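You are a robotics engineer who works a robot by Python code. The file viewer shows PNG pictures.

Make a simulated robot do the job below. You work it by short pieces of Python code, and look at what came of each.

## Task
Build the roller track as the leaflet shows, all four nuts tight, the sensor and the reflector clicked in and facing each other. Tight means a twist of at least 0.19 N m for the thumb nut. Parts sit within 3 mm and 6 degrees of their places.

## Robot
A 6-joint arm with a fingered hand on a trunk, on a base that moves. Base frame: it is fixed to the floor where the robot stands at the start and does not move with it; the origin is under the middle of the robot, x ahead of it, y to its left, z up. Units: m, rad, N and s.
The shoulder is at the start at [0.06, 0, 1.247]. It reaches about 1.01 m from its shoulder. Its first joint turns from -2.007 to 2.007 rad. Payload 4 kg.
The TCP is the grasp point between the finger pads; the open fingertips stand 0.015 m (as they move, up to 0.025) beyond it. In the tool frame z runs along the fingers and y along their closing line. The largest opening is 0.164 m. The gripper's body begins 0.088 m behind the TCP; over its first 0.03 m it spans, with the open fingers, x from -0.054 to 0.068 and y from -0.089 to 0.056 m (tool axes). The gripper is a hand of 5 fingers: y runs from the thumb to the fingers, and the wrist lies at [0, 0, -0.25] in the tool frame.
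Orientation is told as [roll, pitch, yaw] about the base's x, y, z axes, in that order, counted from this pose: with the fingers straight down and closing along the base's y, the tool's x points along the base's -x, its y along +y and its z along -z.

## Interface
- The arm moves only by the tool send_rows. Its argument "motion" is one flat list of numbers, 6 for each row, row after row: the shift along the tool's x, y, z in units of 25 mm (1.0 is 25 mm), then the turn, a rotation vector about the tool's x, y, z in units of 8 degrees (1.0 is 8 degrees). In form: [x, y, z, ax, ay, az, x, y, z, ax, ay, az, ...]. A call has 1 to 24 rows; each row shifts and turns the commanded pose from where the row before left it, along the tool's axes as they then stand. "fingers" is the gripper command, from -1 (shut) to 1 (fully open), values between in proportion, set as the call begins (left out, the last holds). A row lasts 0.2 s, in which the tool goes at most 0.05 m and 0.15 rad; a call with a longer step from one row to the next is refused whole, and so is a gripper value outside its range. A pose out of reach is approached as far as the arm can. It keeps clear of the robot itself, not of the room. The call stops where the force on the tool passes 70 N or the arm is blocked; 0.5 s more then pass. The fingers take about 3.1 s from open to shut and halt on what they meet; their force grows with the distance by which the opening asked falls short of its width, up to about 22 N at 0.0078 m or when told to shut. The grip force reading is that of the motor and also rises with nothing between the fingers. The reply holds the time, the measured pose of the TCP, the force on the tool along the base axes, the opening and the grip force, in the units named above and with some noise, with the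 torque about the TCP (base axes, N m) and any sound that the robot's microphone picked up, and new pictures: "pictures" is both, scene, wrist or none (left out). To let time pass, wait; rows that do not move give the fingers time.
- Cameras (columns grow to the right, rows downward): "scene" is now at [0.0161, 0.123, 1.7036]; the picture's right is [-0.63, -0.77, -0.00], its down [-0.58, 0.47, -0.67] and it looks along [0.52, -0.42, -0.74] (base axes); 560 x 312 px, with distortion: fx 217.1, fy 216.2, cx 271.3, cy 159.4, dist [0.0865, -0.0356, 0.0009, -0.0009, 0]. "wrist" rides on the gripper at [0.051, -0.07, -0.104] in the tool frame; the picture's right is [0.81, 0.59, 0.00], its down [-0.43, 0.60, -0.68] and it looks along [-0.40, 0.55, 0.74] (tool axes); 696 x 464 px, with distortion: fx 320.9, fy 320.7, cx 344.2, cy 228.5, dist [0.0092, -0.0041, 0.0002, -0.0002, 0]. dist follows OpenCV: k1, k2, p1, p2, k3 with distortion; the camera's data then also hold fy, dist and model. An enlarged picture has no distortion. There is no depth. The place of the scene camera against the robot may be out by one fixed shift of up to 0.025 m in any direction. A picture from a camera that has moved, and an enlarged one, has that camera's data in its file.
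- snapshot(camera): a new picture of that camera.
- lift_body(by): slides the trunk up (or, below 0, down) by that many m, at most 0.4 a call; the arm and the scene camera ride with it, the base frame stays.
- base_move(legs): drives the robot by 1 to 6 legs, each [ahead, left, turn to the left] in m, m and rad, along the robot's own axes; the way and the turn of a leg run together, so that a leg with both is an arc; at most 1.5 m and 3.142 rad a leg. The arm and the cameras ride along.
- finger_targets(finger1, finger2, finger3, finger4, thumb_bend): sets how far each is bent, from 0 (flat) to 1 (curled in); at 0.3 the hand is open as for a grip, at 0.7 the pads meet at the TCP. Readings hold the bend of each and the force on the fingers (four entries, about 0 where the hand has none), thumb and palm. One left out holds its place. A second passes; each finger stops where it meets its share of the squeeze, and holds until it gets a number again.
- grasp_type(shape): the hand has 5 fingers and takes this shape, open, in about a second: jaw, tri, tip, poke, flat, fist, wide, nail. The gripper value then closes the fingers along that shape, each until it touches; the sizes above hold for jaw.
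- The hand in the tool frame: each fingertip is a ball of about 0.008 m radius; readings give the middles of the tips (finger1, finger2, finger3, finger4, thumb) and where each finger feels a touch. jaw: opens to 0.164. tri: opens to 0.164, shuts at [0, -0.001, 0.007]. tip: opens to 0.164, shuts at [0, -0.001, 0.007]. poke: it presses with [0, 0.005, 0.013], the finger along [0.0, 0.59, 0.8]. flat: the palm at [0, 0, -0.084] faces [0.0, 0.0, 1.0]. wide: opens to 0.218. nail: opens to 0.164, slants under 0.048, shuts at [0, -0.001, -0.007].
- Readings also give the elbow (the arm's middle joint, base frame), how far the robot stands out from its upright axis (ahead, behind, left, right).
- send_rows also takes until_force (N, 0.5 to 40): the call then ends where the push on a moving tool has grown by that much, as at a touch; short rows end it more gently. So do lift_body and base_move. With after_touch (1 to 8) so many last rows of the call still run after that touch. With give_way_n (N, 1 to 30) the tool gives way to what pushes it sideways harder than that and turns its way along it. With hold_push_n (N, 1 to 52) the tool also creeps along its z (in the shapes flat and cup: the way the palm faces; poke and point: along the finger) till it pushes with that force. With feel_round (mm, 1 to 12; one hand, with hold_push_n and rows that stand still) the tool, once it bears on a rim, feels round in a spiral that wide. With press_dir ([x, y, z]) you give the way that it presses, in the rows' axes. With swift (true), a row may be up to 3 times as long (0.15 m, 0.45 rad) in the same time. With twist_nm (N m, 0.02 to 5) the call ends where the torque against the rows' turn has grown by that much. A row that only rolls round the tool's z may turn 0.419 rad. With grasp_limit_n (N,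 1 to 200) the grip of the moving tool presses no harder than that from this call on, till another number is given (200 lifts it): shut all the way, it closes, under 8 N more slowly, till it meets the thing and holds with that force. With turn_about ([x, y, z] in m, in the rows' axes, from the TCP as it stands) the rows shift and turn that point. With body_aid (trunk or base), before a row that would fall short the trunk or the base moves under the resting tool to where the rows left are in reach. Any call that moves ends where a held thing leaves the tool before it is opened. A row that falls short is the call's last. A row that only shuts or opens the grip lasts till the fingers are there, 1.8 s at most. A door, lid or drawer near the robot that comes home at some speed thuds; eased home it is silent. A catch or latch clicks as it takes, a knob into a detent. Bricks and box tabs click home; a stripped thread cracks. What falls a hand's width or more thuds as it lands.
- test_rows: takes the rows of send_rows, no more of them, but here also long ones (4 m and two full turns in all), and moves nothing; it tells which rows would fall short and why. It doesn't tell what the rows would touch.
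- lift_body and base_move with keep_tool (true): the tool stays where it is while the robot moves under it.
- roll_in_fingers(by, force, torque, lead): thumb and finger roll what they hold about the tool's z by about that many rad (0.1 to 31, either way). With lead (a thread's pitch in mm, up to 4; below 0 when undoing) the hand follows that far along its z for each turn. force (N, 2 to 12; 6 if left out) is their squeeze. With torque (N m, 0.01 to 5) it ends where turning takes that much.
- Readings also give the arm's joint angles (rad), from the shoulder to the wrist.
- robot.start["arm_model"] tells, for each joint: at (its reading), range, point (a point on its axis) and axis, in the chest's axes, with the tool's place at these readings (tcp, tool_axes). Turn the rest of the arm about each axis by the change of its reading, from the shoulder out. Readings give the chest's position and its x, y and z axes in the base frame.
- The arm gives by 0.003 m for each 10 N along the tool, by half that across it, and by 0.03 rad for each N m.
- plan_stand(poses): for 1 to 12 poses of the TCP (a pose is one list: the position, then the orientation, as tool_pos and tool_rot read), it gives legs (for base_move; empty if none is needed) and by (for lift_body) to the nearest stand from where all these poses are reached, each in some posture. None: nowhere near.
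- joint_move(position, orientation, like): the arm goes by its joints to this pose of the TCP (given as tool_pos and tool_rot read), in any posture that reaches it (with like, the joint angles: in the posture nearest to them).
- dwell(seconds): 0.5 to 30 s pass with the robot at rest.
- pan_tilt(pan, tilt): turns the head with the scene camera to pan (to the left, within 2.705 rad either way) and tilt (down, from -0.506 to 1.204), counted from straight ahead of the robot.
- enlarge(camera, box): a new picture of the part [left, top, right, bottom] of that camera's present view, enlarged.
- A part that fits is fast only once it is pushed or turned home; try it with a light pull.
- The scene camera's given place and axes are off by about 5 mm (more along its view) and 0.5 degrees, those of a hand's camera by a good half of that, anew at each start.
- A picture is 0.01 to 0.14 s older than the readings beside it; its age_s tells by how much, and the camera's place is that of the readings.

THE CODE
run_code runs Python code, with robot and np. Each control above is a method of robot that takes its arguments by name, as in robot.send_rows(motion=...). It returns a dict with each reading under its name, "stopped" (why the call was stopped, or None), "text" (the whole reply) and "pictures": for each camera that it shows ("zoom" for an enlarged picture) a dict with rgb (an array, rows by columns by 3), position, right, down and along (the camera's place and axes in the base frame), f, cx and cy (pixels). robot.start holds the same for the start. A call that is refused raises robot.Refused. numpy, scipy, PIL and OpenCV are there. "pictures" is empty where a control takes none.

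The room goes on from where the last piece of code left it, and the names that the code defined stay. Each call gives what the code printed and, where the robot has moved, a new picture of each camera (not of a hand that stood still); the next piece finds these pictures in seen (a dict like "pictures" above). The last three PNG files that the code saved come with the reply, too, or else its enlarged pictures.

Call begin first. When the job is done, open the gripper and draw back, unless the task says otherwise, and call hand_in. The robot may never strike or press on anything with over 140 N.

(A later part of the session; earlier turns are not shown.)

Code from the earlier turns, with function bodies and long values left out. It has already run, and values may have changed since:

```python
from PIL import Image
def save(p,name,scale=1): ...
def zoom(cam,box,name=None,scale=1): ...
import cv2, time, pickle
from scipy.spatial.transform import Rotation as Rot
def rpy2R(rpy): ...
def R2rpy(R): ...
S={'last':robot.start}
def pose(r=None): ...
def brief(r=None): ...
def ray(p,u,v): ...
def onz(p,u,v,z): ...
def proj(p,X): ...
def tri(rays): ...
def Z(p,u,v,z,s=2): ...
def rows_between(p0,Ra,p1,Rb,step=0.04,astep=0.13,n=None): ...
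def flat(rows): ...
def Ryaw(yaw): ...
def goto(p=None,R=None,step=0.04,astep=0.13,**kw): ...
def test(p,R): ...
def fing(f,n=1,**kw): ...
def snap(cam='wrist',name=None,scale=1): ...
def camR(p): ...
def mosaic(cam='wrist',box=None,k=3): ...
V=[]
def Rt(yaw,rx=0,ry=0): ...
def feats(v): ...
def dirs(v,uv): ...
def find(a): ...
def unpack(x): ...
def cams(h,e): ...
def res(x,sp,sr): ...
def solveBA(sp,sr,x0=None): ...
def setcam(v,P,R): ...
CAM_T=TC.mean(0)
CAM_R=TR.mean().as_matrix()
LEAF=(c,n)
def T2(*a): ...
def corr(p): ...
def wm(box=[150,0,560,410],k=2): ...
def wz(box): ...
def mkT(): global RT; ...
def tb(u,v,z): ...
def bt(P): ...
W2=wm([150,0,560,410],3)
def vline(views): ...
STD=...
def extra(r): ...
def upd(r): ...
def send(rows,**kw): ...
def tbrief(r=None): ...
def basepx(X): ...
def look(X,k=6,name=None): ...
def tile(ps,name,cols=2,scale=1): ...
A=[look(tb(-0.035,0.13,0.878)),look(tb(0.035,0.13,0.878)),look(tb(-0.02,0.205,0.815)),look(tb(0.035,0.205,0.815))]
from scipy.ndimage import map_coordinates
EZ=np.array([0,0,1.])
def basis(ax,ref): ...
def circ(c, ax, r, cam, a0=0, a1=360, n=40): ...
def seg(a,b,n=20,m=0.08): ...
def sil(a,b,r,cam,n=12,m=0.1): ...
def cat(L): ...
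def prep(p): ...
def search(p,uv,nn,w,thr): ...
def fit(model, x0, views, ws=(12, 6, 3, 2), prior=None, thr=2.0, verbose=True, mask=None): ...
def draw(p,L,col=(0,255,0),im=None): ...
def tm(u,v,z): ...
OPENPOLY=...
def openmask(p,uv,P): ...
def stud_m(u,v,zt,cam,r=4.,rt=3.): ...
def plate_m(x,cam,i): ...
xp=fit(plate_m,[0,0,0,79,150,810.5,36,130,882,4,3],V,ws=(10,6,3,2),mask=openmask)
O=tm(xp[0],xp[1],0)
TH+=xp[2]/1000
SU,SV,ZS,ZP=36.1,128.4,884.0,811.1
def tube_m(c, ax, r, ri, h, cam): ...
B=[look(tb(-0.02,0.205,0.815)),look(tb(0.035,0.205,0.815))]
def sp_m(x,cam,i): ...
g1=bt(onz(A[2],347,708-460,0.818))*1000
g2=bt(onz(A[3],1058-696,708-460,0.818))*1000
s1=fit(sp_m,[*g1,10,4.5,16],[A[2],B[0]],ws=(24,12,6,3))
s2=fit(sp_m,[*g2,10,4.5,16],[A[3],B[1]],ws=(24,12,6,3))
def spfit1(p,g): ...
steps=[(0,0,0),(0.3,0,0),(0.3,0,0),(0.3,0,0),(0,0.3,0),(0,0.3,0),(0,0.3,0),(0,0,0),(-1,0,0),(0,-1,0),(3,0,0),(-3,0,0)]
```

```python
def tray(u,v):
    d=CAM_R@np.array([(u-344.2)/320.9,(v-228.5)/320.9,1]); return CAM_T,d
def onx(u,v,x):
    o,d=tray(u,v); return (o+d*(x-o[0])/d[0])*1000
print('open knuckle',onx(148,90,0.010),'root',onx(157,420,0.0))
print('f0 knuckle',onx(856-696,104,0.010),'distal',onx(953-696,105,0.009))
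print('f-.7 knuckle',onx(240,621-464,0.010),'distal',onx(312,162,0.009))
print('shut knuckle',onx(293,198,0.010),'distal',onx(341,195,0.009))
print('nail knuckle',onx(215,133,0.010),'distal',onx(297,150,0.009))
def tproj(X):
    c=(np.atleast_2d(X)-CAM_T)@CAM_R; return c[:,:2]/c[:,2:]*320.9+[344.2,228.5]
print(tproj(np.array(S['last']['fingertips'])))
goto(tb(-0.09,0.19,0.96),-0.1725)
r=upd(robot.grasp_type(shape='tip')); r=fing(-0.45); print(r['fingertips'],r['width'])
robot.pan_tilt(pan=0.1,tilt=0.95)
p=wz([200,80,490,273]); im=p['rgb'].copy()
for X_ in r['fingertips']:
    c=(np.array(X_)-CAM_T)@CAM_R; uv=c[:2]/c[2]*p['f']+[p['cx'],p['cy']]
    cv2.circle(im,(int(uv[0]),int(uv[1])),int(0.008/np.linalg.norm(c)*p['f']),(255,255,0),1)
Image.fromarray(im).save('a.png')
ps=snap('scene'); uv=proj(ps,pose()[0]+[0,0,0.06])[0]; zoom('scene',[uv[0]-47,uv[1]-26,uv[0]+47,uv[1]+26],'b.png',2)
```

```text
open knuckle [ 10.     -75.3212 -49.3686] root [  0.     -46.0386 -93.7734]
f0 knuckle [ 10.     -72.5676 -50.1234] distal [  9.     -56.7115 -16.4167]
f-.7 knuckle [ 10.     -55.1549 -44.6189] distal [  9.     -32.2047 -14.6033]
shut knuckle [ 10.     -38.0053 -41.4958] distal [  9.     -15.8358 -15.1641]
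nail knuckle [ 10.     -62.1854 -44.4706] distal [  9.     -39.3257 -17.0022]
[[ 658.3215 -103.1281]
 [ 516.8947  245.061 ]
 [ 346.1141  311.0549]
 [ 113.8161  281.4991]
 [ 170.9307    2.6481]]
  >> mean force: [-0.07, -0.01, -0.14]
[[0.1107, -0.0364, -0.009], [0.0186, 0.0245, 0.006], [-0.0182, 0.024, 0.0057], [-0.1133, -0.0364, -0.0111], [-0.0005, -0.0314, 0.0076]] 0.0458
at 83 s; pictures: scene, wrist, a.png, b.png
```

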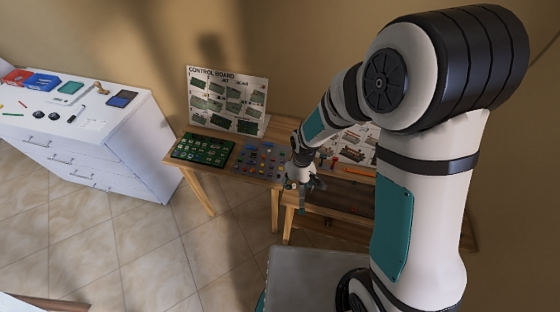

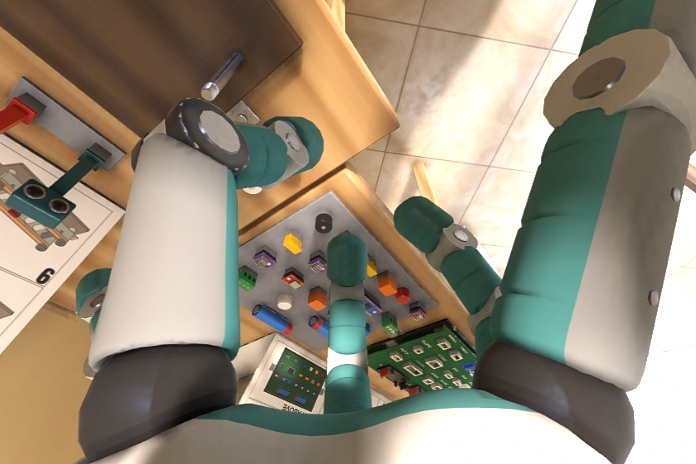

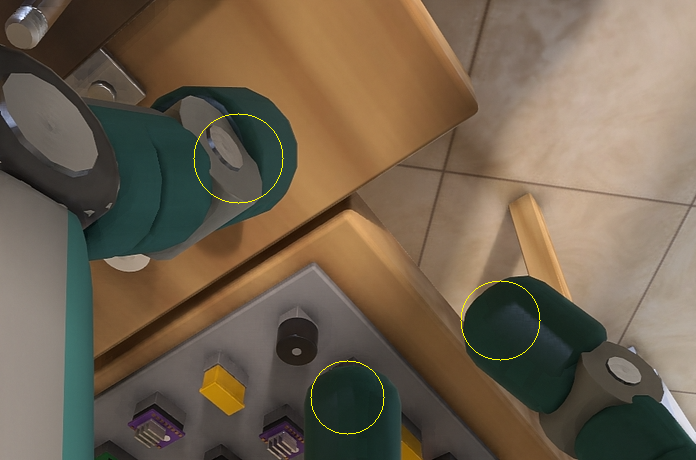

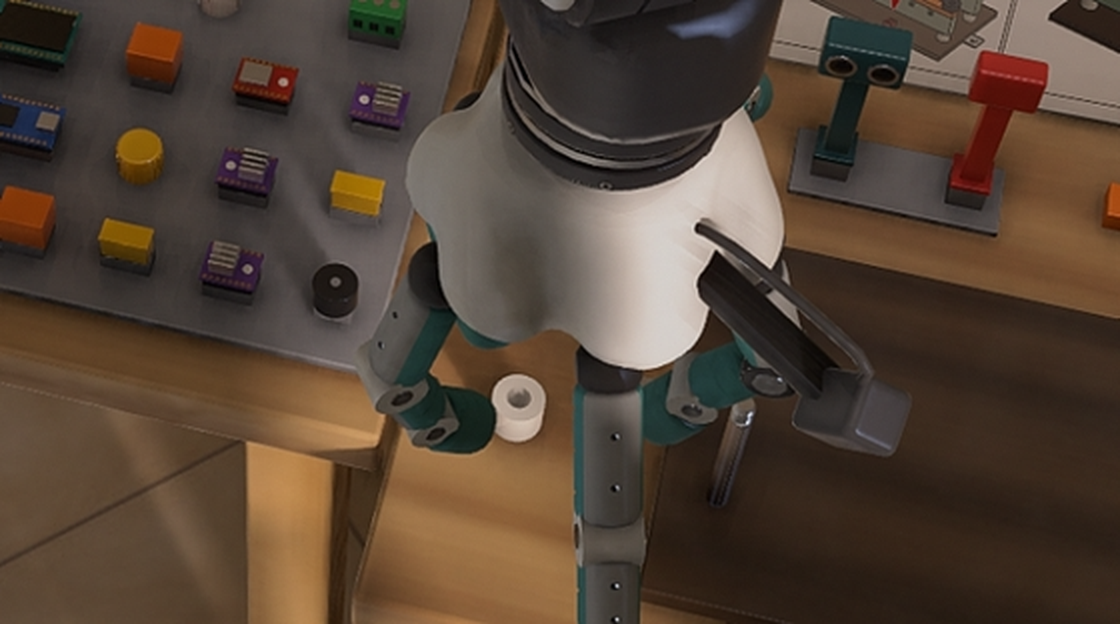

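```python
ZT=801.3
def boxpts(u0,u1,v0,v1,z0,z1,d=4):
    g=[np.linspace(a,b,max(2,int(abs(b-a)/d)+1)) for a,b in((u0,u1),(v0,v1),(z0,z1))]
    P=np.stack(np.meshgrid(*g,indexing='ij'),-1)
    m=np.zeros(P.shape[:3],bool); m[[0,-1]]=1; m[:,[0,-1]]=1; m[:,:,[0,-1]]=1
    return P[m]
def cylpts(u,v,r,z0,z1,d=3):
    a=np.linspace(0,2*np.pi,max(8,int(2*np.pi*r/d)),endpoint=False)
    return np.array([[u+rr*np.cos(t),v+rr*np.sin(t),z] for t in a for z in np.linspace(z0,z1,max(2,int((z1-z0)/d))) for rr in (r,r/2)])
W={}
for n,(s,t) in dict(FL=(-1,1),BL=(1,1),FR=(-1,-1),BR=(1,-1)).items(): W['stud'+n]=cylpts(s*SU,t*SV,4,811,884)
STUD=dict(FL=(-SU,SV),BL=(SU,SV),FR=(-SU,-SV),BR=(SU,-SV))
W['plate']=boxpts(-80,80,-150,150,802,811,6)
lv,ls=np.meshgrid(np.linspace(-263,165,108),np.linspace(0,325,82))
c,n=LEAF; cl=bt(c)*1000; nl=n@RT
lz=802+ls*np.cos(np.radians(30)); lu=cl[0]-(nl[1]*(lv-cl[1])+nl[2]*(lz-cl[2]))/nl[0]
W['leaflet']=np.c_[lu.ravel(),lv.ravel(),lz.ravel()]
print(W['leaflet'][[0,107,-108,-1]])
def onplane(p,u,v):
    o,d=ray(p,u,v); return bt(o+d*((c-o)@n)/(d@n))*1000
print('leaf pts',onplane(V[1],858,757),onplane(V[1],856,1170),onplane(W2,726,489),onplane(W2,862,1165))
pw=seen['wrist']
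for nme,a,b in [('railL near',(V[0],741,765),(A[3],0,0))][:0]: pass
print('railL hole',bt(onz(V[0],741,765,0.837))*1000,'dir',bt(onz(V[0],486,888,0.837))*1000)
print('red head',[np.round(bt(T2((V[0],*a),(V[1],*b))[0])*1000) for a,b in[((500,693),(678,797)),((574,764),(828,822)),((515,543),(639,600)),((608,645),(836,633))]])
```

```text
[[ 178.1044 -263.      802.    ]
 [ 170.9753  165.      802.    ]
 [ 339.8484 -263.     1083.4583]
 [ 332.7193  165.     1083.4583]]
leaf pts [174.3048 157.7674 807.5842] [259.3678 160.2639 955.6785] [ 181.2844 -261.2598  807.5841] [ 327.0176 -258.465  1061.2623]
railL hole [ 84.9842 213.4585 837.    ] dir [276.5976 220.9161 837.    ]
red head [array([126.,  53., 892.]), array([123., 106., 897.]), array([113.,  39., 801.]), array([114., 124., 798.])]
at 83 s; pictures: none, as the robot has not moved
```

```python
W['leaflet']=W['leaflet'][(W['leaflet'][:,1]<161)&(W['leaflet'][:,2]<1078)]
W['sensor']=np.vstack([boxpts(115,133,90,123,878,899),boxpts(117,131,100,114,802,880)])
W['reflector']=np.vstack([boxpts(119,133,39,67,876,895),boxpts(119,133,46,60,802,880)])
W['railL']=np.vstack([boxpts(73,200,204,226,802,837),boxpts(200,356,208,232,802,837)])
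W['railR']=boxpts(115,397,-461,-443,802,837)
W['bar2']=boxpts(30,310,-425,-409,802,811)
W['bar1']=boxpts(127,146,-279,0,802,811)
W['tray']=boxpts(65,192,-373,-306,802,824)
W['rollers']=boxpts(-75,15,-450,-180,802,832)
W['othertable']=boxpts(-45,150,262,480,802,832,8)
W['sp1']=cylpts(-16.5,207,10,802,818); W['sp2']=cylpts(37,209,10,802,818); W['sp3']=cylpts(280.5,-378.4,10,802,818); W['sp4']=cylpts(247,-287.8,10,802,818)
NUT={'nut1':(69.5,-209.2),'nut2':(263.2,-334.5),'nut3':(354,-401),'nut4':(354.7,-306.3)}
for k,(u,v) in NUT.items(): W[k]=cylpts(u,v,14.5,802,815)
W['sockT']=boxpts(60,76,-58,-42,811,824); W['sockR']=boxpts(-76,-60,-58,-42,811,824)
FANG=np.radians([-18,54,126,198,270])
def hand_caps(shape,rt):
    # capsules (a,b,r,name) in the tool frame, mm; rt = radius of the tip centres
    C=[]
    for i,a in enumerate(FANG):
        e=np.array([np.cos(a),np.sin(a),0]); f=lambda r,z: e*r+[0,0,z]
        r_=rt[i] if np.ndim(rt) else rt
        if shape!='jaw' and i in(0,3) and not np.ndim(rt): pts=[f(46,-94),f(80,-53),f(103,-26),f(117,-8)]
        else: pts=[f(46,-94),f(min(45+0.55*r_,80),-46),f(r_+12 if r_<60 else r_+3,-16),f(r_,6.5)]
        for k,r in enumerate((12,11,9)): C.append((pts[k],pts[k+1],r,'f%d.%d'%(i+1,k)))
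        C.append((f(40,-100),f(36,-120),18,'palm'))
    C+= [(np.array([0,0,-135.]),np.array([0,0,-230.]),46,'wrist'),(np.array([0,0,-245.]),np.array([0,0,-255.]),56,'wristj'),
         (np.array([25,-35,-135.]),np.array([52,-72,-118.]),11,'brk'),(np.array([55,-76,-117.]),np.array([56,-77,-119.]),22,'cam')]
    return C
def clear(P,R,shape='tip',rt=30,skip=(),top=4,table=False):
    # P: TCP in table mm; R: tool rotation in base axes
    Rl=RT.T@R; out=[]
    caps=[(P+Rl@a,P+Rl@b,r,n) for a,b,r,n in hand_caps(shape,rt)]
    for k,Q in W.items():
        if k in skip: continue
        Q=Q[np.linalg.norm(Q[:,:2]-P[:2],axis=1)<260]
        if not len(Q): continue
        best=(1e9,'')
        for a,b,r,n in caps:
            d=b-a; t=np.clip((Q-a)@d/(d@d),0,1); m=np.linalg.norm(Q-a-t[:,None]*d,axis=1).min()-r
            if m<best[0]: best=(m,n)
        out.append((round(float(best[0]),1),k,best[1]))
    for k,fn in [('wallR',lambda X:X[1]+505),('wallB',lambda X:450-X[0])]+([('table',lambda X:X[2]-ZT)] if table else []):
        m=min((min(fn(a),fn(b))-r,n) for a,b,r,n in caps); out.append((round(float(m[0]),1),k,m[1]))
    return sorted(out)[:top]
def RY(deg,tilt=0,tdir=0):
    # yaw in the table frame (deg); tilt: the wrist leans by tilt deg toward azimuth tdir (0=+u, 90=+v)
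    a=np.radians(tdir)
    return RT@Rot.from_rotvec(np.radians(tilt)*np.array([-np.sin(a),np.cos(a),0])).as_matrix()@Ryaw(np.radians(deg))
for y in range(30,-271,-30): print(y,clear(np.array([-16.5,207,817.]),RY(y),'tip',28,skip=('sp1',)))
```

```text
30 [(-5.6, 'railL', 'f4.2'), (2.2, 'othertable', 'f3.1'), (11.4, 'plate', 'f1.2'), (18.6, 'studBL', 'f5.0')]
0 [(9.4, 'othertable', 'f3.1'), (10.8, 'studFL', 'f5.0'), (16.4, 'plate', 'f5.2'), (18.4, 'railL', 'f4.1')]
-30 [(-1.5, 'studBL', 'f4.1'), (2.2, 'othertable', 'f2.1'), (5.0, 'plate', 'f4.2'), (6.9, 'sp2', 'f3.2')]
-60 [(2.0, 'sp2', 'f3.2'), (5.3, 'othertable', 'f2.1'), (5.3, 'plate', 'f4.2'), (19.6, 'studFL', 'f4.0')]
-90 [(-9.9, 'studFL', 'f4.0'), (-3.0, 'othertable', 'f1.2'), (5.3, 'plate', 'f4.2'), (12.9, 'sp2', 'f2.2')]
-120 [(-5.4, 'othertable', 'f1.2'), (1.4, 'sp2', 'f2.2'), (18.4, 'plate', 'f4.2'), (20.6, 'studBL', 'f3.0')]
-150 [(-5.0, 'othertable', 'f1.2'), (6.9, 'studFL', 'f3.0'), (8.8, 'sp2', 'f2.2'), (16.6, 'plate', 'f3.2')]
-180 [(2.6, 'othertable', 'f5.1'), (3.2, 'railL', 'f1.1'), (17.9, 'studFL', 'f3.0'), (18.5, 'studBL', 'f2.0')]
-210 [(7.2, 'othertable', 'f5.1'), (8.4, 'railL', 'f1.1'), (15.9, 'studFL', 'f2.0'), (16.5, 'plate', 'f2.2')]
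-240 [(-5.5, 'othertable', 'f4.2'), (5.5, 'plate', 'f1.2'), (8.1, 'studFL', 'f2.0'), (8.2, 'studBL', 'f1.1')]
-270 [(-5.9, 'othertable', 'f4.2'), (1.3, 'sp2', 'f5.2'), (5.1, 'plate', 'f1.2'), (10.9, 'studBL', 'f1.1')]
at 83 s; pictures: none, as the robot has not moved
```

```python
def go(u,v,z,R=None,**kw): return goto(tm(u,v,z),R,**kw)
def rel(du=0,dv=0,dz=0,step=20,rv=None,**kw):
    t,R=pose(); d=RT@np.array([du,dv,dz])/1000
    R1=R if rv is None else Rot.from_rotvec(RT@np.array(rv)).as_matrix()@R
    return send(rows_between(t,R,t+d,R1,step/1000,0.1),**kw)
def campose_tool(p):
    # tool pose implied by a (corrected) picture pose
    R=camR(p)@CAM_R.T; return p['position']-R@CAM_T,R
def tuvz(p): return bt(campose_tool(p)[0])*1000
def loc_spacer(g,zt=817.5):
    p=look(tm(g[0],g[1],zt-6),4)
    m=lambda x,cam,i: tube_m(tm(x[0],x[1],zt),EZ,0.0101,0.0046,0.016,cam)
    s=fit(m,g[:2],[p],ws=(24,12,6,3))
    return s,p,draw(p,m(s,p['position'],0))
go(-16.5,207,920,RY(0)); go(-16.5,207,850,RY(0)); tbrief()
s,p,im=loc_spacer([-16.5,207]); d=s-tuvz(p)[:2]; print(d,tuvz(p))
Image.fromarray(im).save('a.png')
rel(d[0],d[1],0); rel(0,0,818-tuvz(p)[2],step=8,until_force=4); tbrief()
p=look(pose()[0],3,'b.png')
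```

```text
t 85.3 uvz [-17.1 206.9 850.8] rot [0.001, -0.002, -0.17] F [0.0, -0.4, 0.1] T [0.0, -0.01, 0.02] w 0.0459 g 0.0
fit [-21.89 204.59] sd [0.37 0.38] inl 2 / 96 med 0.01
[-4.7337 -1.0945] [-17.1551 205.6858 849.7559]
t 87.7 uvz [-22.3 204.1 818.3] rot [0.0, -0.002, -0.172] F [0.3, 0.7, -0.6] T [-0.02, 0.03, -0.01] w 0.0459 g 0.0
at 88 s; pictures: scene, wrist, a.png, b.png
```

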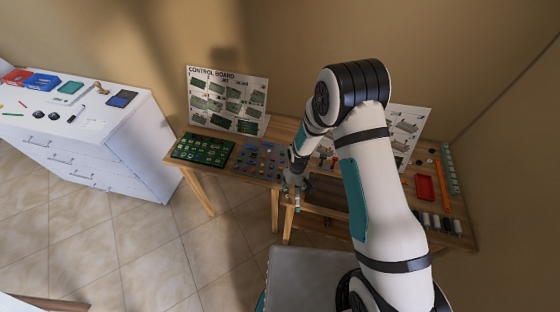

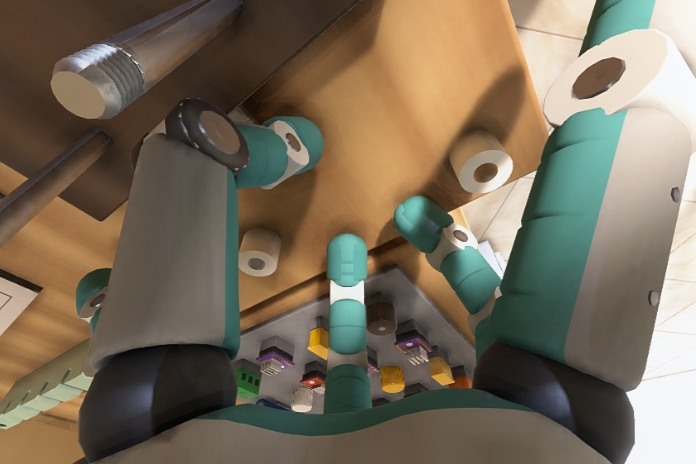

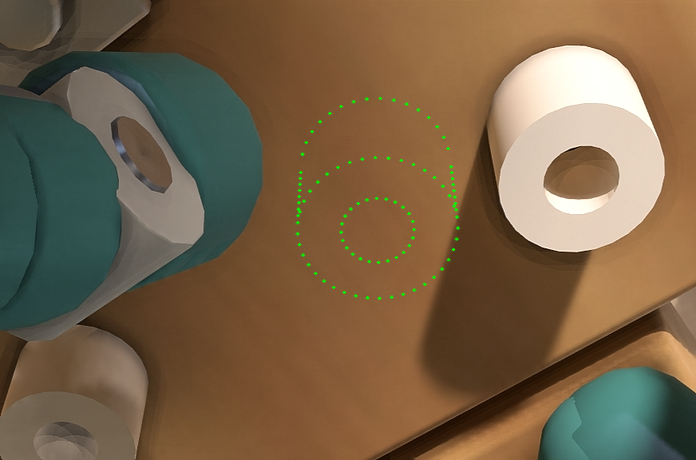

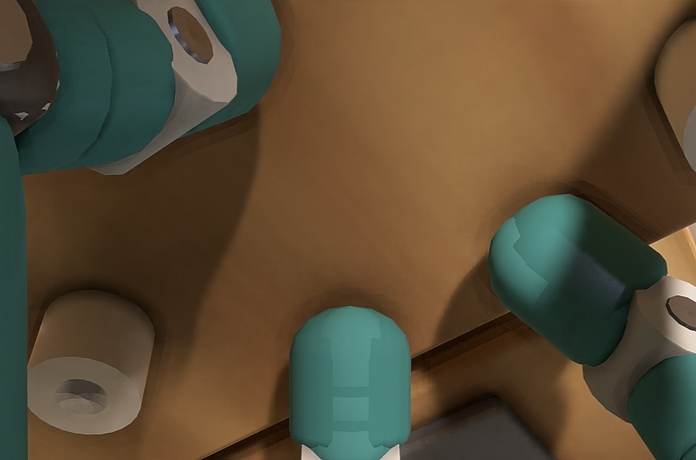

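```python
pw=corr(seen['wrist'])
print('now sp1',bt(onz(pw,486,172,0.8175))*1000,'sp2',bt(onz(pw,258,263,0.8175))*1000)
print(tuvz(pw), S['last']['text'])
rel(0,0,60); tbrief()
q=wm([150,0,560,410],2); save(q,'a.png')
import os; print(sorted(os.listdir('.'))[-30:])
```

```text
now sp1 [-77.2148 224.0804 817.5   ] sp2 [ 35.7437 209.8482 817.5   ]
[-21.8924 206.7335 817.4317] time_s: 87.7
tool_pos: [0.502, 0.1434, 0.8183]
tool_rot: [0.0, -0.002, -0.172]
ft_force: [0.3, 0.7, -0.6]
wrist_torque: [-0.02, 0.03, -0.01]
width: 0.0459
grip_force: 0.0
shape: tip
bend: [0.0, 0.59, 0.59, 0.0, 0.59]
finger forces: [0.0, 0.0, 0.0, 0.1, 0.1, 0.1]
fingertips: [[0.1107, -0.036, -0.0093], [0.0186, 0.0245, 0.006], [-0.0182, 0.024, 0.0057], [-0.1133, -0.0364, -0.0111], [-0.0005, -0.0314, 0.0076]]
joint angles: [-0.314, 0.885, 0.0, 1.936, 0.002, 0.316, -1.087]
elbow: [0.3423, 0.088, 1.4381]
joints allow a turn about the tool's z of: [4.014, -1.92]
trunk travel left (down, up): [-0.775, 0.215]
robot x, y, heading: [-0.0013, 0.0013, -0.005]
stands out: [0.621, 0.308, 0.308, 0.308]
chest position: [0.0008, 0.0018, 1.2472]
chest axes: [[1.0, 0.0, -0.0017], [0.0, 1.0, -0.0015], [0.0017, 0.0015, 1.0]]
head pan, tilt: [0.099, 0.949]
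t 88.6 uvz [-23.1 205.3 877.9] rot [0.002, -0.004, -0.172] F [-0.5, 0.0, -0.2] T [-0.01, -0.03, 0.01] w 0.0459 g 0.0
['.link', '.mark', '.new', '.shown', 'a.png', 'b.png', 'c.png', 'now.json', 'pics', 'printed.txt']
at 89 s; pictures: scene, wrist, a.png
```

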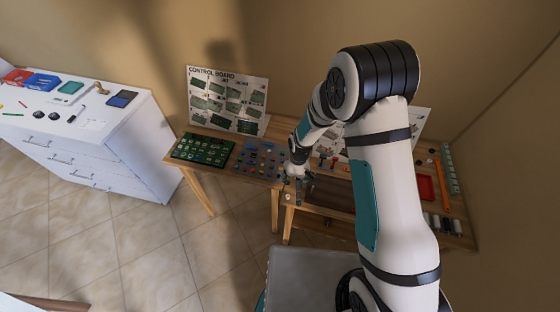

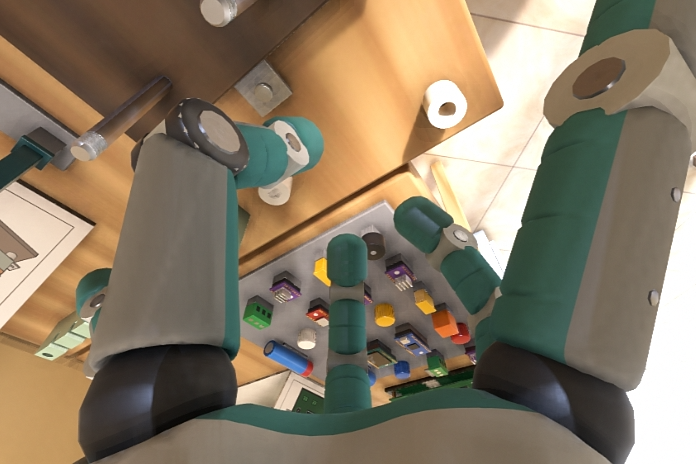

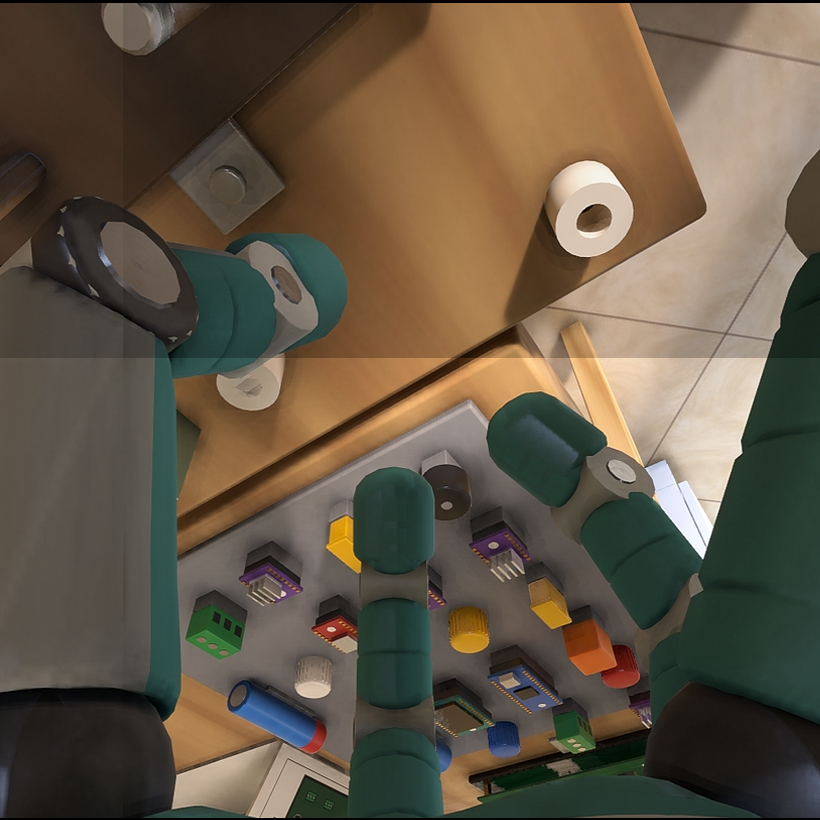

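```python
def okfit(fr=0.5):
    f=S['fit']; assert f['inl']>=fr*f['n'], 'bad fit %s'%f
s,p,im1=loc_spacer([-77.2,224]); okfit()
upd(robot.dwell(seconds=3))
s_,p,im2=loc_spacer(s); okfit()
print(s,s_)
tile([im1,im2],'a.png')
robot.pan_tilt(pan=-0.2,tilt=1.0)
zoom('scene',[235,130,328,195],'b.png',2)
```

```text
fit [-77.13 223.48] sd [0.04 0.05] inl 94 / 96 med 0.29
  >> mean force: [-0.02, 0.19, -0.08]
fit [-76.54 223.  ] sd [0.04 0.05] inl 95 / 96 med 0.22
[-77.1346 223.4776] [-76.5386 222.9977]
at 93 s; pictures: scene, wrist, a.png, b.png
```

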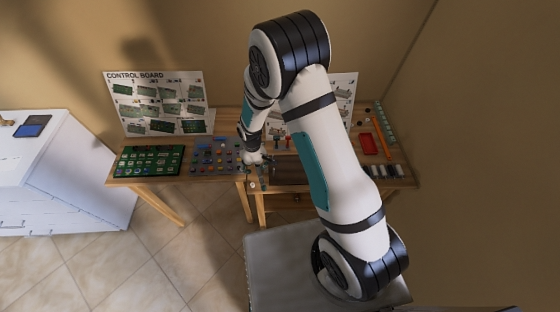

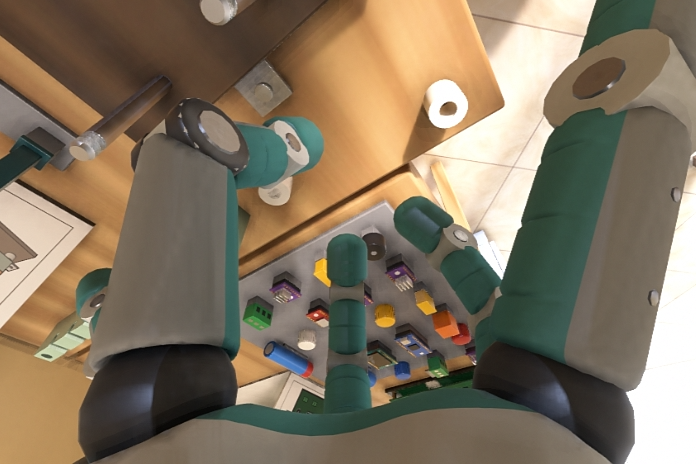

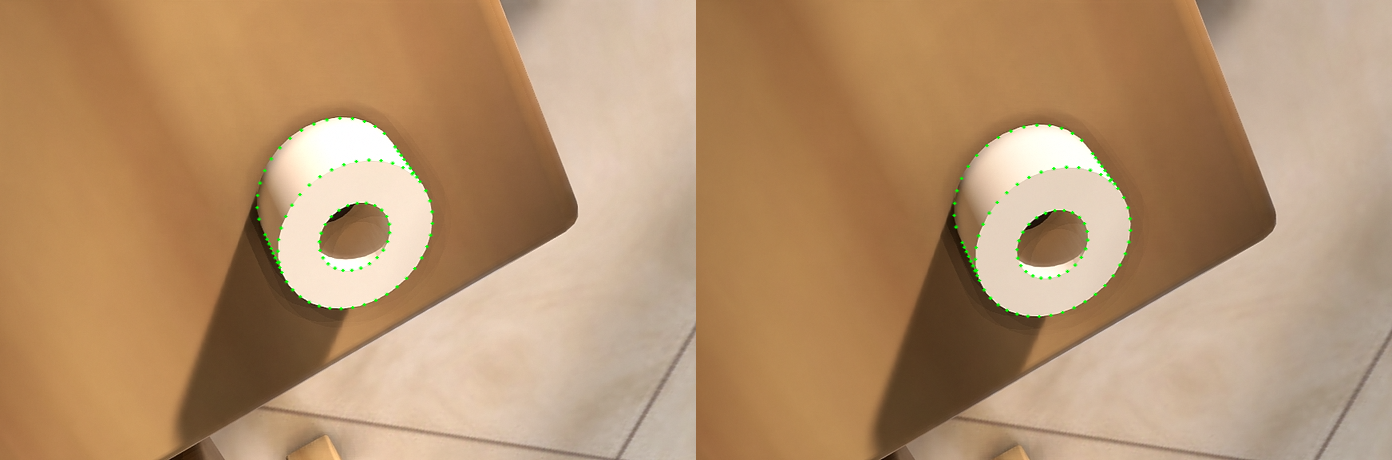

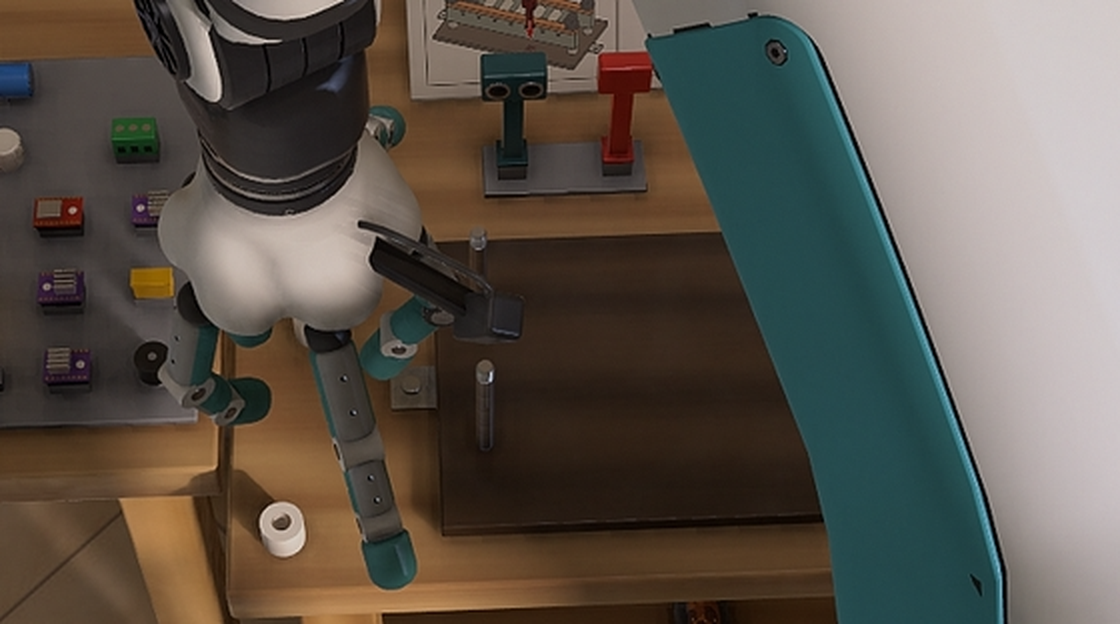

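```python
print(clear(np.array([-76.8,223.2,817.]),RY(0),'tip',30,skip=('sp1',)))
go(-76.8,223.2,878,RY(0)); go(-76.8,223.2,850,RY(0),step=0.015); upd(robot.dwell(seconds=0.8))
s,p,im=loc_spacer([-76.8,223.2]); okfit(); d=s-tuvz(p)[:2]; print(d,tuvz(p))
assert np.abs(d).max()<3
rel(d[0],d[1],0); rel(0,0,818-tuvz(p)[2],step=8,until_force=4); upd(robot.dwell(seconds=0.5)); tbrief()
s,p,im2=loc_spacer(s); print(s-tuvz(p)[:2],tuvz(p))
tile([im,im2],'a.png')
```

```text
[(-3.1, 'othertable', 'f3.1'), (5.1, 'sp2', 'f4.2'), (27.3, 'plate', 'f5.1'), (33.1, 'railL', 'f4.2')]
  >> mean force: [0.03, 0.01, -0.1]
fit [-76.39 223.54] sd [0.05 0.06] inl 80 / 96 med 0.52
[ 0.3834 -0.5339] [-76.7692 224.0772 849.8514]
  >> mean force: [-0.49, -0.1, 0.09]
t 97.8 uvz [-77.4 223.8 818.4] rot [-0.006, -0.003, -0.17] F [-0.7, 0.5, 0.3] T [0.01, -0.04, 0.02] w 0.0461 g 0.0
fit [-75.85 224.97] sd [0.06 0.07] inl 49 / 96 med 0.87
[ 0.1809 -0.4615] [-76.0299 225.4353 818.9189]
at 98 s; pictures: scene, wrist, a.png
```

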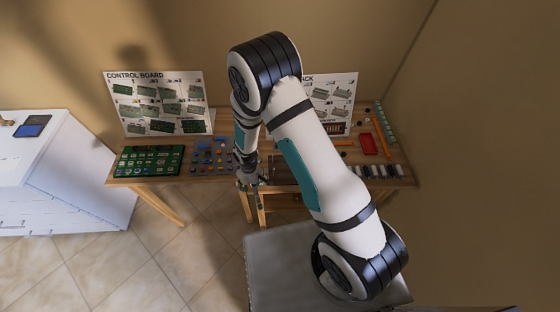

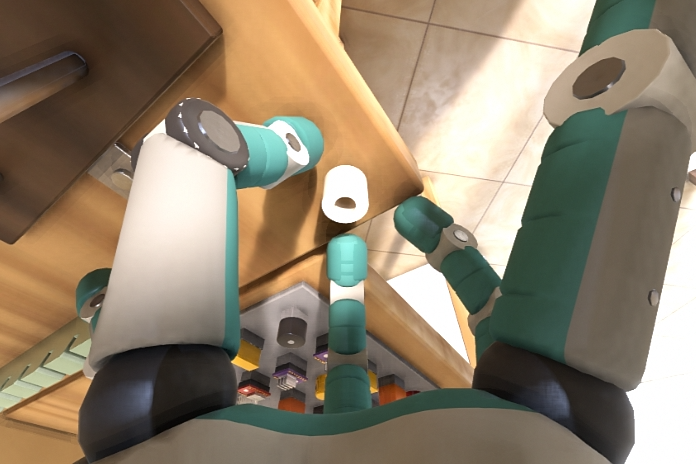

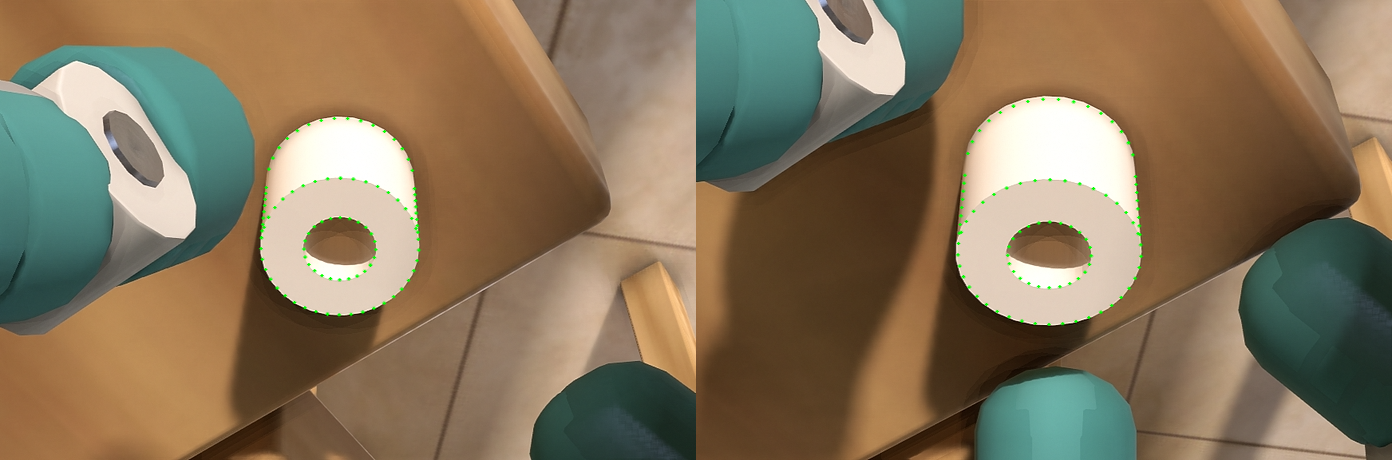

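```python
def fb(r=None):
    r=r or S['last']; print('w',r['width'],'g',r['grip_force'],'ff',r['finger forces'],'tips',np.round(np.array(r['fingertips'])*1000,1).tolist())
r=fing(-1,grasp_limit_n=10); tbrief(); fb()
r=send([[0]*6]*3); fb()
rel(0,0,30,step=8); tbrief(); fb()
def toolview(p):
    q=dict(p); q.pop('lg',None); setcam(q,CAM_T,CAM_R); return q
def axis_of(a,b): 
    v=np.array([a/1000,b/1000,-1.]); return v/np.linalg.norm(v)
def held_tube(g=(0,0,0,0,0),r=10.0,ri=4.5,h=16,prior=(5,5,5,100,100),box=[286,160,402,237]):
    p=toolview(wz(box))
    m=lambda x,cam,i: tube_m(np.array(x[:3])/1000,axis_of(x[3],x[4]),r/1000,ri/1000,h/1000,cam)
    x=fit(m,g,[p],ws=(30,16,8,4,2),prior=prior)
    return x,p,draw(p,m(x,p['position'],0))
x,p,im=held_tube(box=[257,140,431,256])
Image.fromarray(im).save('a.png')
```

```text
>> mean force: [0.03, 0.11, 0.0]
  >> touch: [-, [0.0058, 0.0104, 0.006], [-0.0062, 0.0088, 0.0056], -, [-0.0002, -0.0064, 0.0069]]
t 99.9 uvz [-77.4 223.7 818.4] rot [-0.006, -0.003, -0.17] F [-0.3, 0.0, 0.1] T [0.01, 0.02, 0.0] w 0.0157 g 10.1
w 0.0157 g 10.1 ff [0.1, 4.9, 5.7, 0.0, 8.7, 0.0] tips [[104.0, -33.3, -2.4], [10.8, 13.9, 5.6], [-10.2, 12.7, 5.9], [-104.4, -33.3, -4.2], [-0.4, -12.0, 6.5]]
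  >> mean force: [0.0, 0.06, -0.1]
  >> touch: [-, [0.0059, 0.011, 0.0068], [-0.0067, 0.0094, 0.0058], -, [0.0, -0.0075, 0.0061]]
w 0.0156 g 10.5 ff [0.0, 4.9, 5.7, 0.0, 8.3, 0.0] tips [[98.0, -31.1, 0.9], [10.8, 13.9, 5.6], [-10.2, 12.7, 5.9], [-90.5, -29.2, 5.0], [-0.4, -12.0, 6.5]]
  >> touch: [-, [0.0053, 0.0112, 0.0061], [-0.0061, 0.0092, 0.0066], -, [-0.0003, -0.0071, 0.007]]
t 102.1 uvz [-75.5 223.1 847.9] rot [-0.006, -0.003, -0.17] F [-0.1, -0.2, -0.2] T [-0.03, -0.03, 0.01] w 0.0155 g 10.0
w 0.0155 g 10.0 ff [0.0, 5.1, 5.7, 0.1, 8.3, 0.0] tips [[94.1, -30.6, 3.2], [8.9, 15.2, 6.6], [-10.2, 12.7, 5.9], [-89.1, -28.9, 5.5], [-0.4, -12.0, 6.5]]
fit [  3.15  -1.15  -5.92 -46.9   52.55] sd [ 0.74  1.24  1.72 15.84 34.06] inl 17 / 96 med 1.36
at 102 s; pictures: scene, wrist, a.png
```

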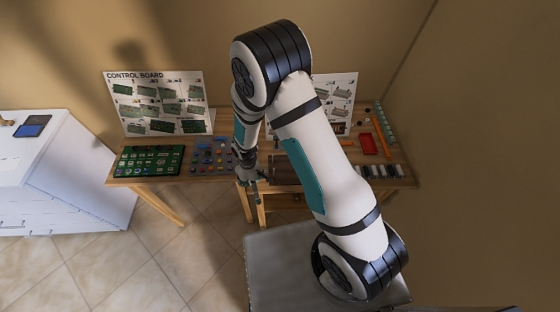

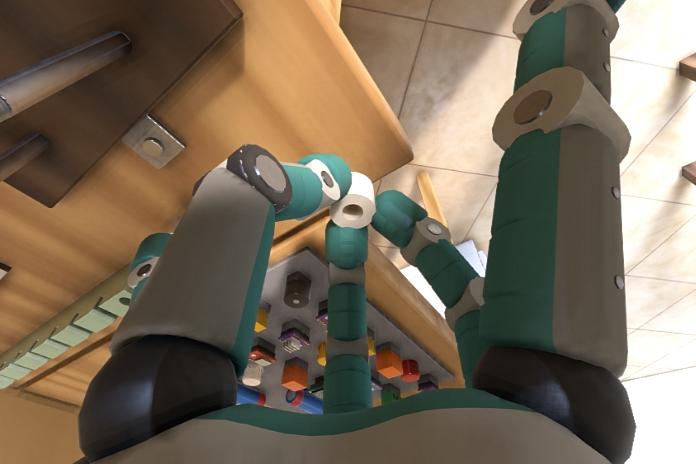

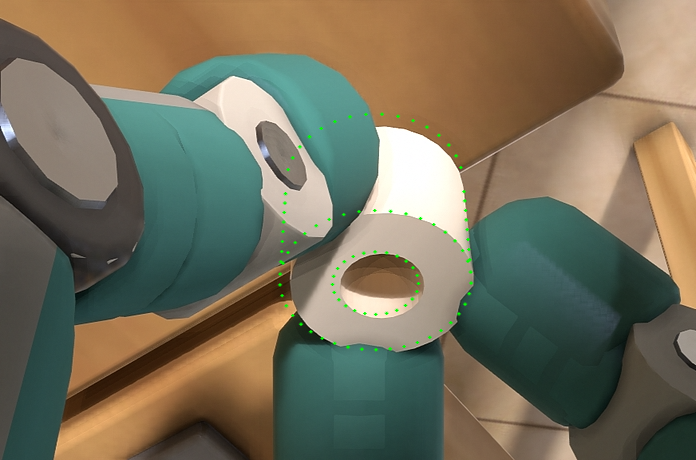

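```python
def held_tube(g=(0,3,0,0,0),r=10.0,ri=4.5,h=16,prior=(5,5,3,100,100),box=[286,160,402,237],ws=(16,8,4,2),p=None):
    if p is None: p=wz(box)
    q=toolview(p)
    def m(x,cam,i):
        c=np.array(x[:3])/1000; ax=axis_of(x[3],x[4]); b=c-ax*h/1000
        return [circ(c,ax,r/1000,cam,n=48),circ(c,ax,ri/1000,cam,n=40),circ(b,ax,r/1000,cam,-80,80,24)]+sil(b,c,r/1000,cam,10,0.1)
    x=fit(m,g,[q],ws=ws,prior=prior,mask=notteal)
    return x,p,draw(q,m(x,q['position'],0))
def notteal(p,uv,P):
    im=cv2.blur(p['rgb'].astype(np.float32),(5,5)); teal=((im[...,1]>im[...,0]*1.25)&(im[...,2]>im[...,0]*1.15)).astype(np.uint8)
    teal=cv2.dilate(teal,np.ones((5,5),np.uint8))
    H,W_=teal.shape; u=np.clip(uv[:,0].round().astype(int),0,W_-1); v=np.clip(uv[:,1].round().astype(int),0,H-1)
    return teal[v,u]==0
x,p,im=held_tube((1,3,0,0,0),box=[294,160,410,237])
x2,p,im2=held_tube(x,r=10.05,ri=4.55,p=p)
tile([im,p],'a.png')
```

```text
fit [ 1.74  2.17 -2.2  -5.47 12.14] sd [0.14 0.2  0.32 4.74 6.88] inl 70 / 132 med 0.46
fit [ 1.6   2.43 -1.82 -3.74 16.91] sd [0.15 0.22 0.33 5.22 7.69] inl 79 / 132 med 0.37
at 102 s; pictures: a.png
```

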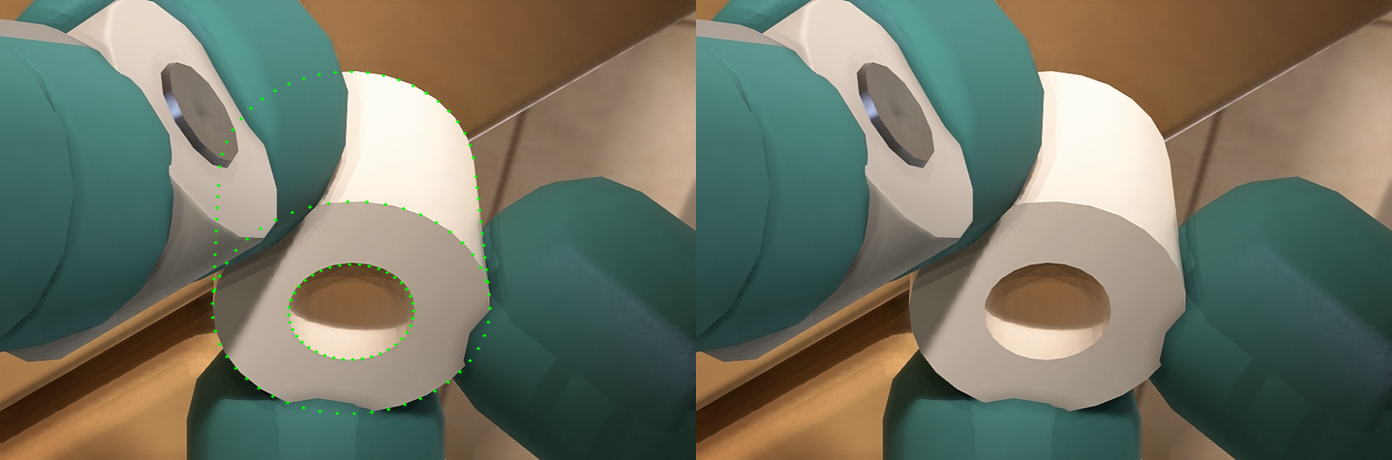

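```python
ZT=803.1; del W['sp1']
HOLD=[95,18,18,95,18]
for y in range(30,-271,-30): print(y,clear(np.array([-SU,SV,828.]),RY(y),'tip',HOLD,skip=('studFL','plate'),top=3))
def loc_stud(name,p,zt=ZS,zlow=840):
    u,v=STUD[name]
    def m(x,cam,i): return [circ(tm(x[0],x[1],x[2]),EZ,0.003,cam,n=30)]+sil(tm(x[0],x[1],zlow),tm(x[0],x[1],x[2]-9),0.004,cam,30,0.02)+sil(tm(x[0],x[1],x[2]-8),tm(x[0],x[1],x[2]-1.5),0.004,cam,6,0.1)
    x=fit(m,[u,v,zt],[p],ws=(20,10,5,3),prior=(3,3,0.6),mask=notteal)
    return x,draw(p,m(x,p['position'],0),(255,255,0))
def held_world(p,x,h):
    t,R=campose_tool(p); c=np.array(x[:3])/1000; ax=axis_of(x[3],x[4])
    return bt(t+R@(c-ax*h/1000))*1000, (R@ax)@RT
hx=x2
go(-76,223,925,RY(0))
go(-SU+hx[0],SV-hx[1],925,RY(0)); upd(robot.dwell(seconds=0.8)); tbrief(); fb()
p=wz([262,115,436,231])
hx,_,im=held_tube(hx,r=10.03,ri=4.52,p=p); b,ax=held_world(p,hx,16); print(b,ax)
st,im2=loc_stud('FL',p)
tile([im,im2],'a.png')
```

```text
30 [(-0.8, 'studBL', 'f4.0'), (45.1, 'sp2', 'f4.2'), (46.2, 'railL', 'f4.1')]
0 [(6.7, 'studBL', 'f4.0'), (48.9, 'sensor', 'f4.1'), (59.0, 'sp2', 'f3.1')]
-30 [(15.4, 'studBL', 'f3.0'), (63.4, 'sp2', 'f3.1'), (75.6, 'railL', 'f3.0')]
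-60 [(2.8, 'studBL', 'f3.0'), (61.4, 'sp2', 'f2.1'), (78.0, 'sockR', 'f4.1')]
-90 [(26.6, 'studBL', 'f3.0'), (36.3, 'othertable', 'f1.1'), (59.8, 'sp2', 'f2.1')]
-120 [(2.8, 'studBL', 'f2.0'), (28.7, 'othertable', 'f1.1'), (35.9, 'sp2', 'f1.2')]
-150 [(-3.6, 'sp2', 'f1.2'), (15.4, 'studBL', 'f2.0'), (33.2, 'railL', 'f1.1')]
-180 [(6.7, 'studBL', 'f1.0'), (35.2, 'sp2', 'f1.2'), (37.5, 'railL', 'f1.1')]
-210 [(-0.8, 'studBL', 'f1.0'), (46.3, 'sensor', 'f1.1'), (59.9, 'sp2', 'f5.1')]
-240 [(20.9, 'studBL', 'f5.0'), (30.2, 'othertable', 'f4.1'), (51.9, 'sensor', 'cam')]
-270 [(1.3, 'studBL', 'f5.0'), (26.0, 'sp2', 'f4.2'), (31.2, 'othertable', 'f4.1')]
  >> touch: [-, [0.0059, 0.0108, 0.0063], [-0.0057, 0.0096, 0.0056], -, [-0.0001, -0.0073, 0.0058]]
  >> touch: [-, [0.0063, 0.0105, 0.0058], [-0.0058, 0.0089, 0.0064], -, [-0.0004, -0.0069, 0.005]]
  >> mean force: [0.05, 0.25, -0.27]
  >> touch: [-, [0.0058, 0.0112, 0.0052], [-0.0058, 0.0091, 0.0064], -, [0.0, -0.0069, 0.0065]]
t 104.9 uvz [-34.  126.6 925.3] rot [0.003, 0.004, -0.168] F [0.2, -1.2, -0.6] T [0.03, 0.01, -0.01] w 0.0156 g 9.9
w 0.0156 g 9.9 ff [0.1, 5.7, 5.7, 0.0, 8.5, 0.1] tips [[94.1, -30.6, 3.2], [9.6, 13.6, 5.9], [-10.2, 12.7, 5.9], [-89.1, -28.9, 5.5], [-0.4, -12.0, 6.5]]
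fit [  1.51   2.2   -2.08 -16.65   3.44] sd [0.22 0.32 0.5  7.38 9.74] inl 73 / 132 med 0.35
[-34.7855 129.9147 911.4966] [0.0185 0.0011 0.9998]
fit [-35.3  128.98 883.91] sd [0.18 0.28 0.56] inl 92 / 102 med 0.27
at 105 s; pictures: scene, wrist, a.png
```

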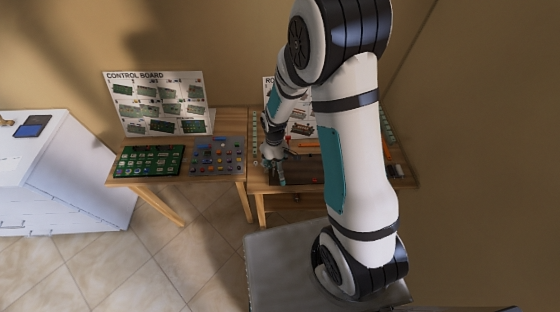

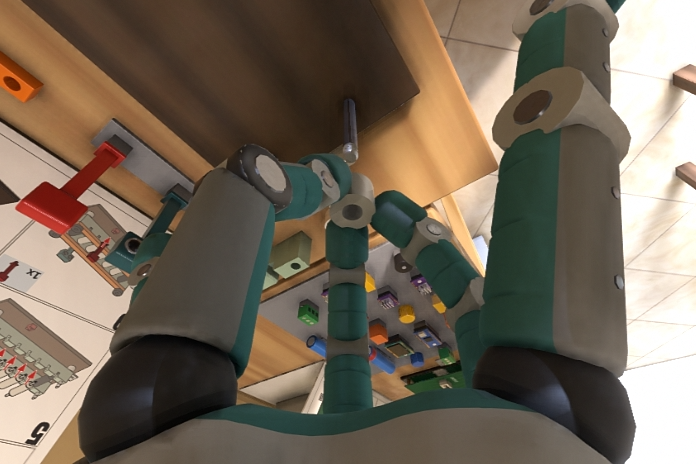

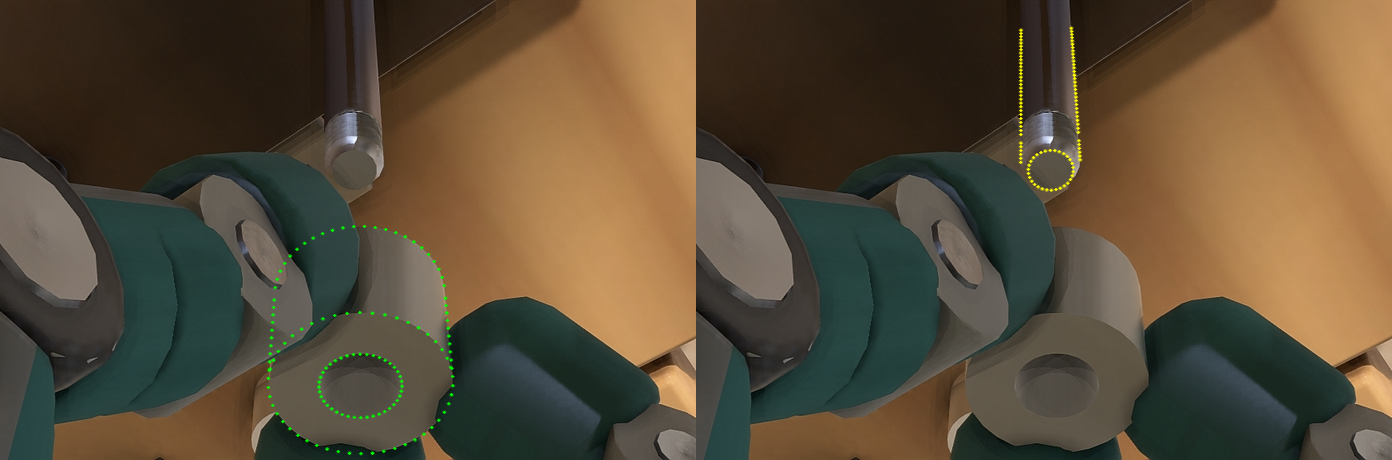

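```python
STD=STD+('touch','mean force')
def meanF(r=None):
    r=r or S['last']; return np.array(r.get('mean force',r['ft_force']),float)@RT
def settle(s=0.6): return upd(robot.dwell(seconds=s))
def align_tube(name,hx,r,ri,h,tol=0.35,n=3,zt=ZS):
    for k in range(n):
        settle(0.8); p=wz([262,115,436,231])
        hx,_,im=held_tube(hx,r=r,ri=ri,h=h,p=p,prior=(2,2,1,40,40)); okfit(0.3); b,ax=held_world(p,hx,h)
        st,im2=loc_stud(name,p); okfit(0.4); d=st[:2]-b[:2]; print(' err',np.round(d,2),'gap',round(b[2]-st[2],1),'ax',ax)
        assert np.abs(d).max()<6
        if np.linalg.norm(d)<tol or k==n-1: break
        rel(d[0],d[1],0)
    tile([im,im2],'a.png')
    return hx,d,b[2]-st[2]
def over(name,hx,R,z,h=16):
    off=RT.T@R@(np.array(hx[:3])-axis_of(hx[3],hx[4])*h)
    return go(STUD[name][0]-off[0],STUD[name][1]-off[1],z,R)
over('FL',hx,RY(-25),922)
hx,d,gap=align_tube('FL',hx,10.03,4.52,16)
rel(d[0],d[1],-(gap-3)); r=rel(0,0,-12,step=2,until_force=3); tbrief(); settle(); print(meanF())
p=wz([286,160,402,237]); save(p,'b.png')
```

```text
fit [  1.52   2.24  -2.05 -15.65   4.64] sd [0.21 0.29 0.45 7.72 9.91] inl 76 / 132 med 0.39
fit [-36.38 127.61 883.99] sd [0.28 0.18 0.54] inl 92 / 102 med 0.17
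 err [0.4  1.28] gap 23.8 ax [0.0134 0.003  0.9999]
fit [  1.45   1.79  -1.96 -21.47 -19.07] sd [0.2  0.28 0.45 6.93 9.89] inl 70 / 132 med 0.29
fit [-36.21 127.93 884.07] sd [0.29 0.18 0.55] inl 87 / 102 med 0.19
 err [0.97 0.46] gap 24.7 ax [ 0.0114 -0.0201  0.9997]
fit [  1.48   1.81  -1.96 -19.69 -19.28] sd [ 0.22  0.31  0.48  7.69 10.89] inl 72 / 132 med 0.38
fit [-36.72 127.93 884.17] sd [0.29 0.18 0.55] inl 92 / 102 med 0.37
 err [0.28 0.44] gap 25.7 ax [ 0.0078 -0.019   0.9998]
t 112.1 uvz [-34.9 125.3 888.1] rot [-0.004, -0.004, -0.61] F [-1.0, 0.0, -0.5] T [0.0, 0.01, 0.0] w 0.0146 g 10.0
[-0.3683 -0.2164 -0.11  ]
at 113 s; pictures: scene, wrist, a.png, b.png
```

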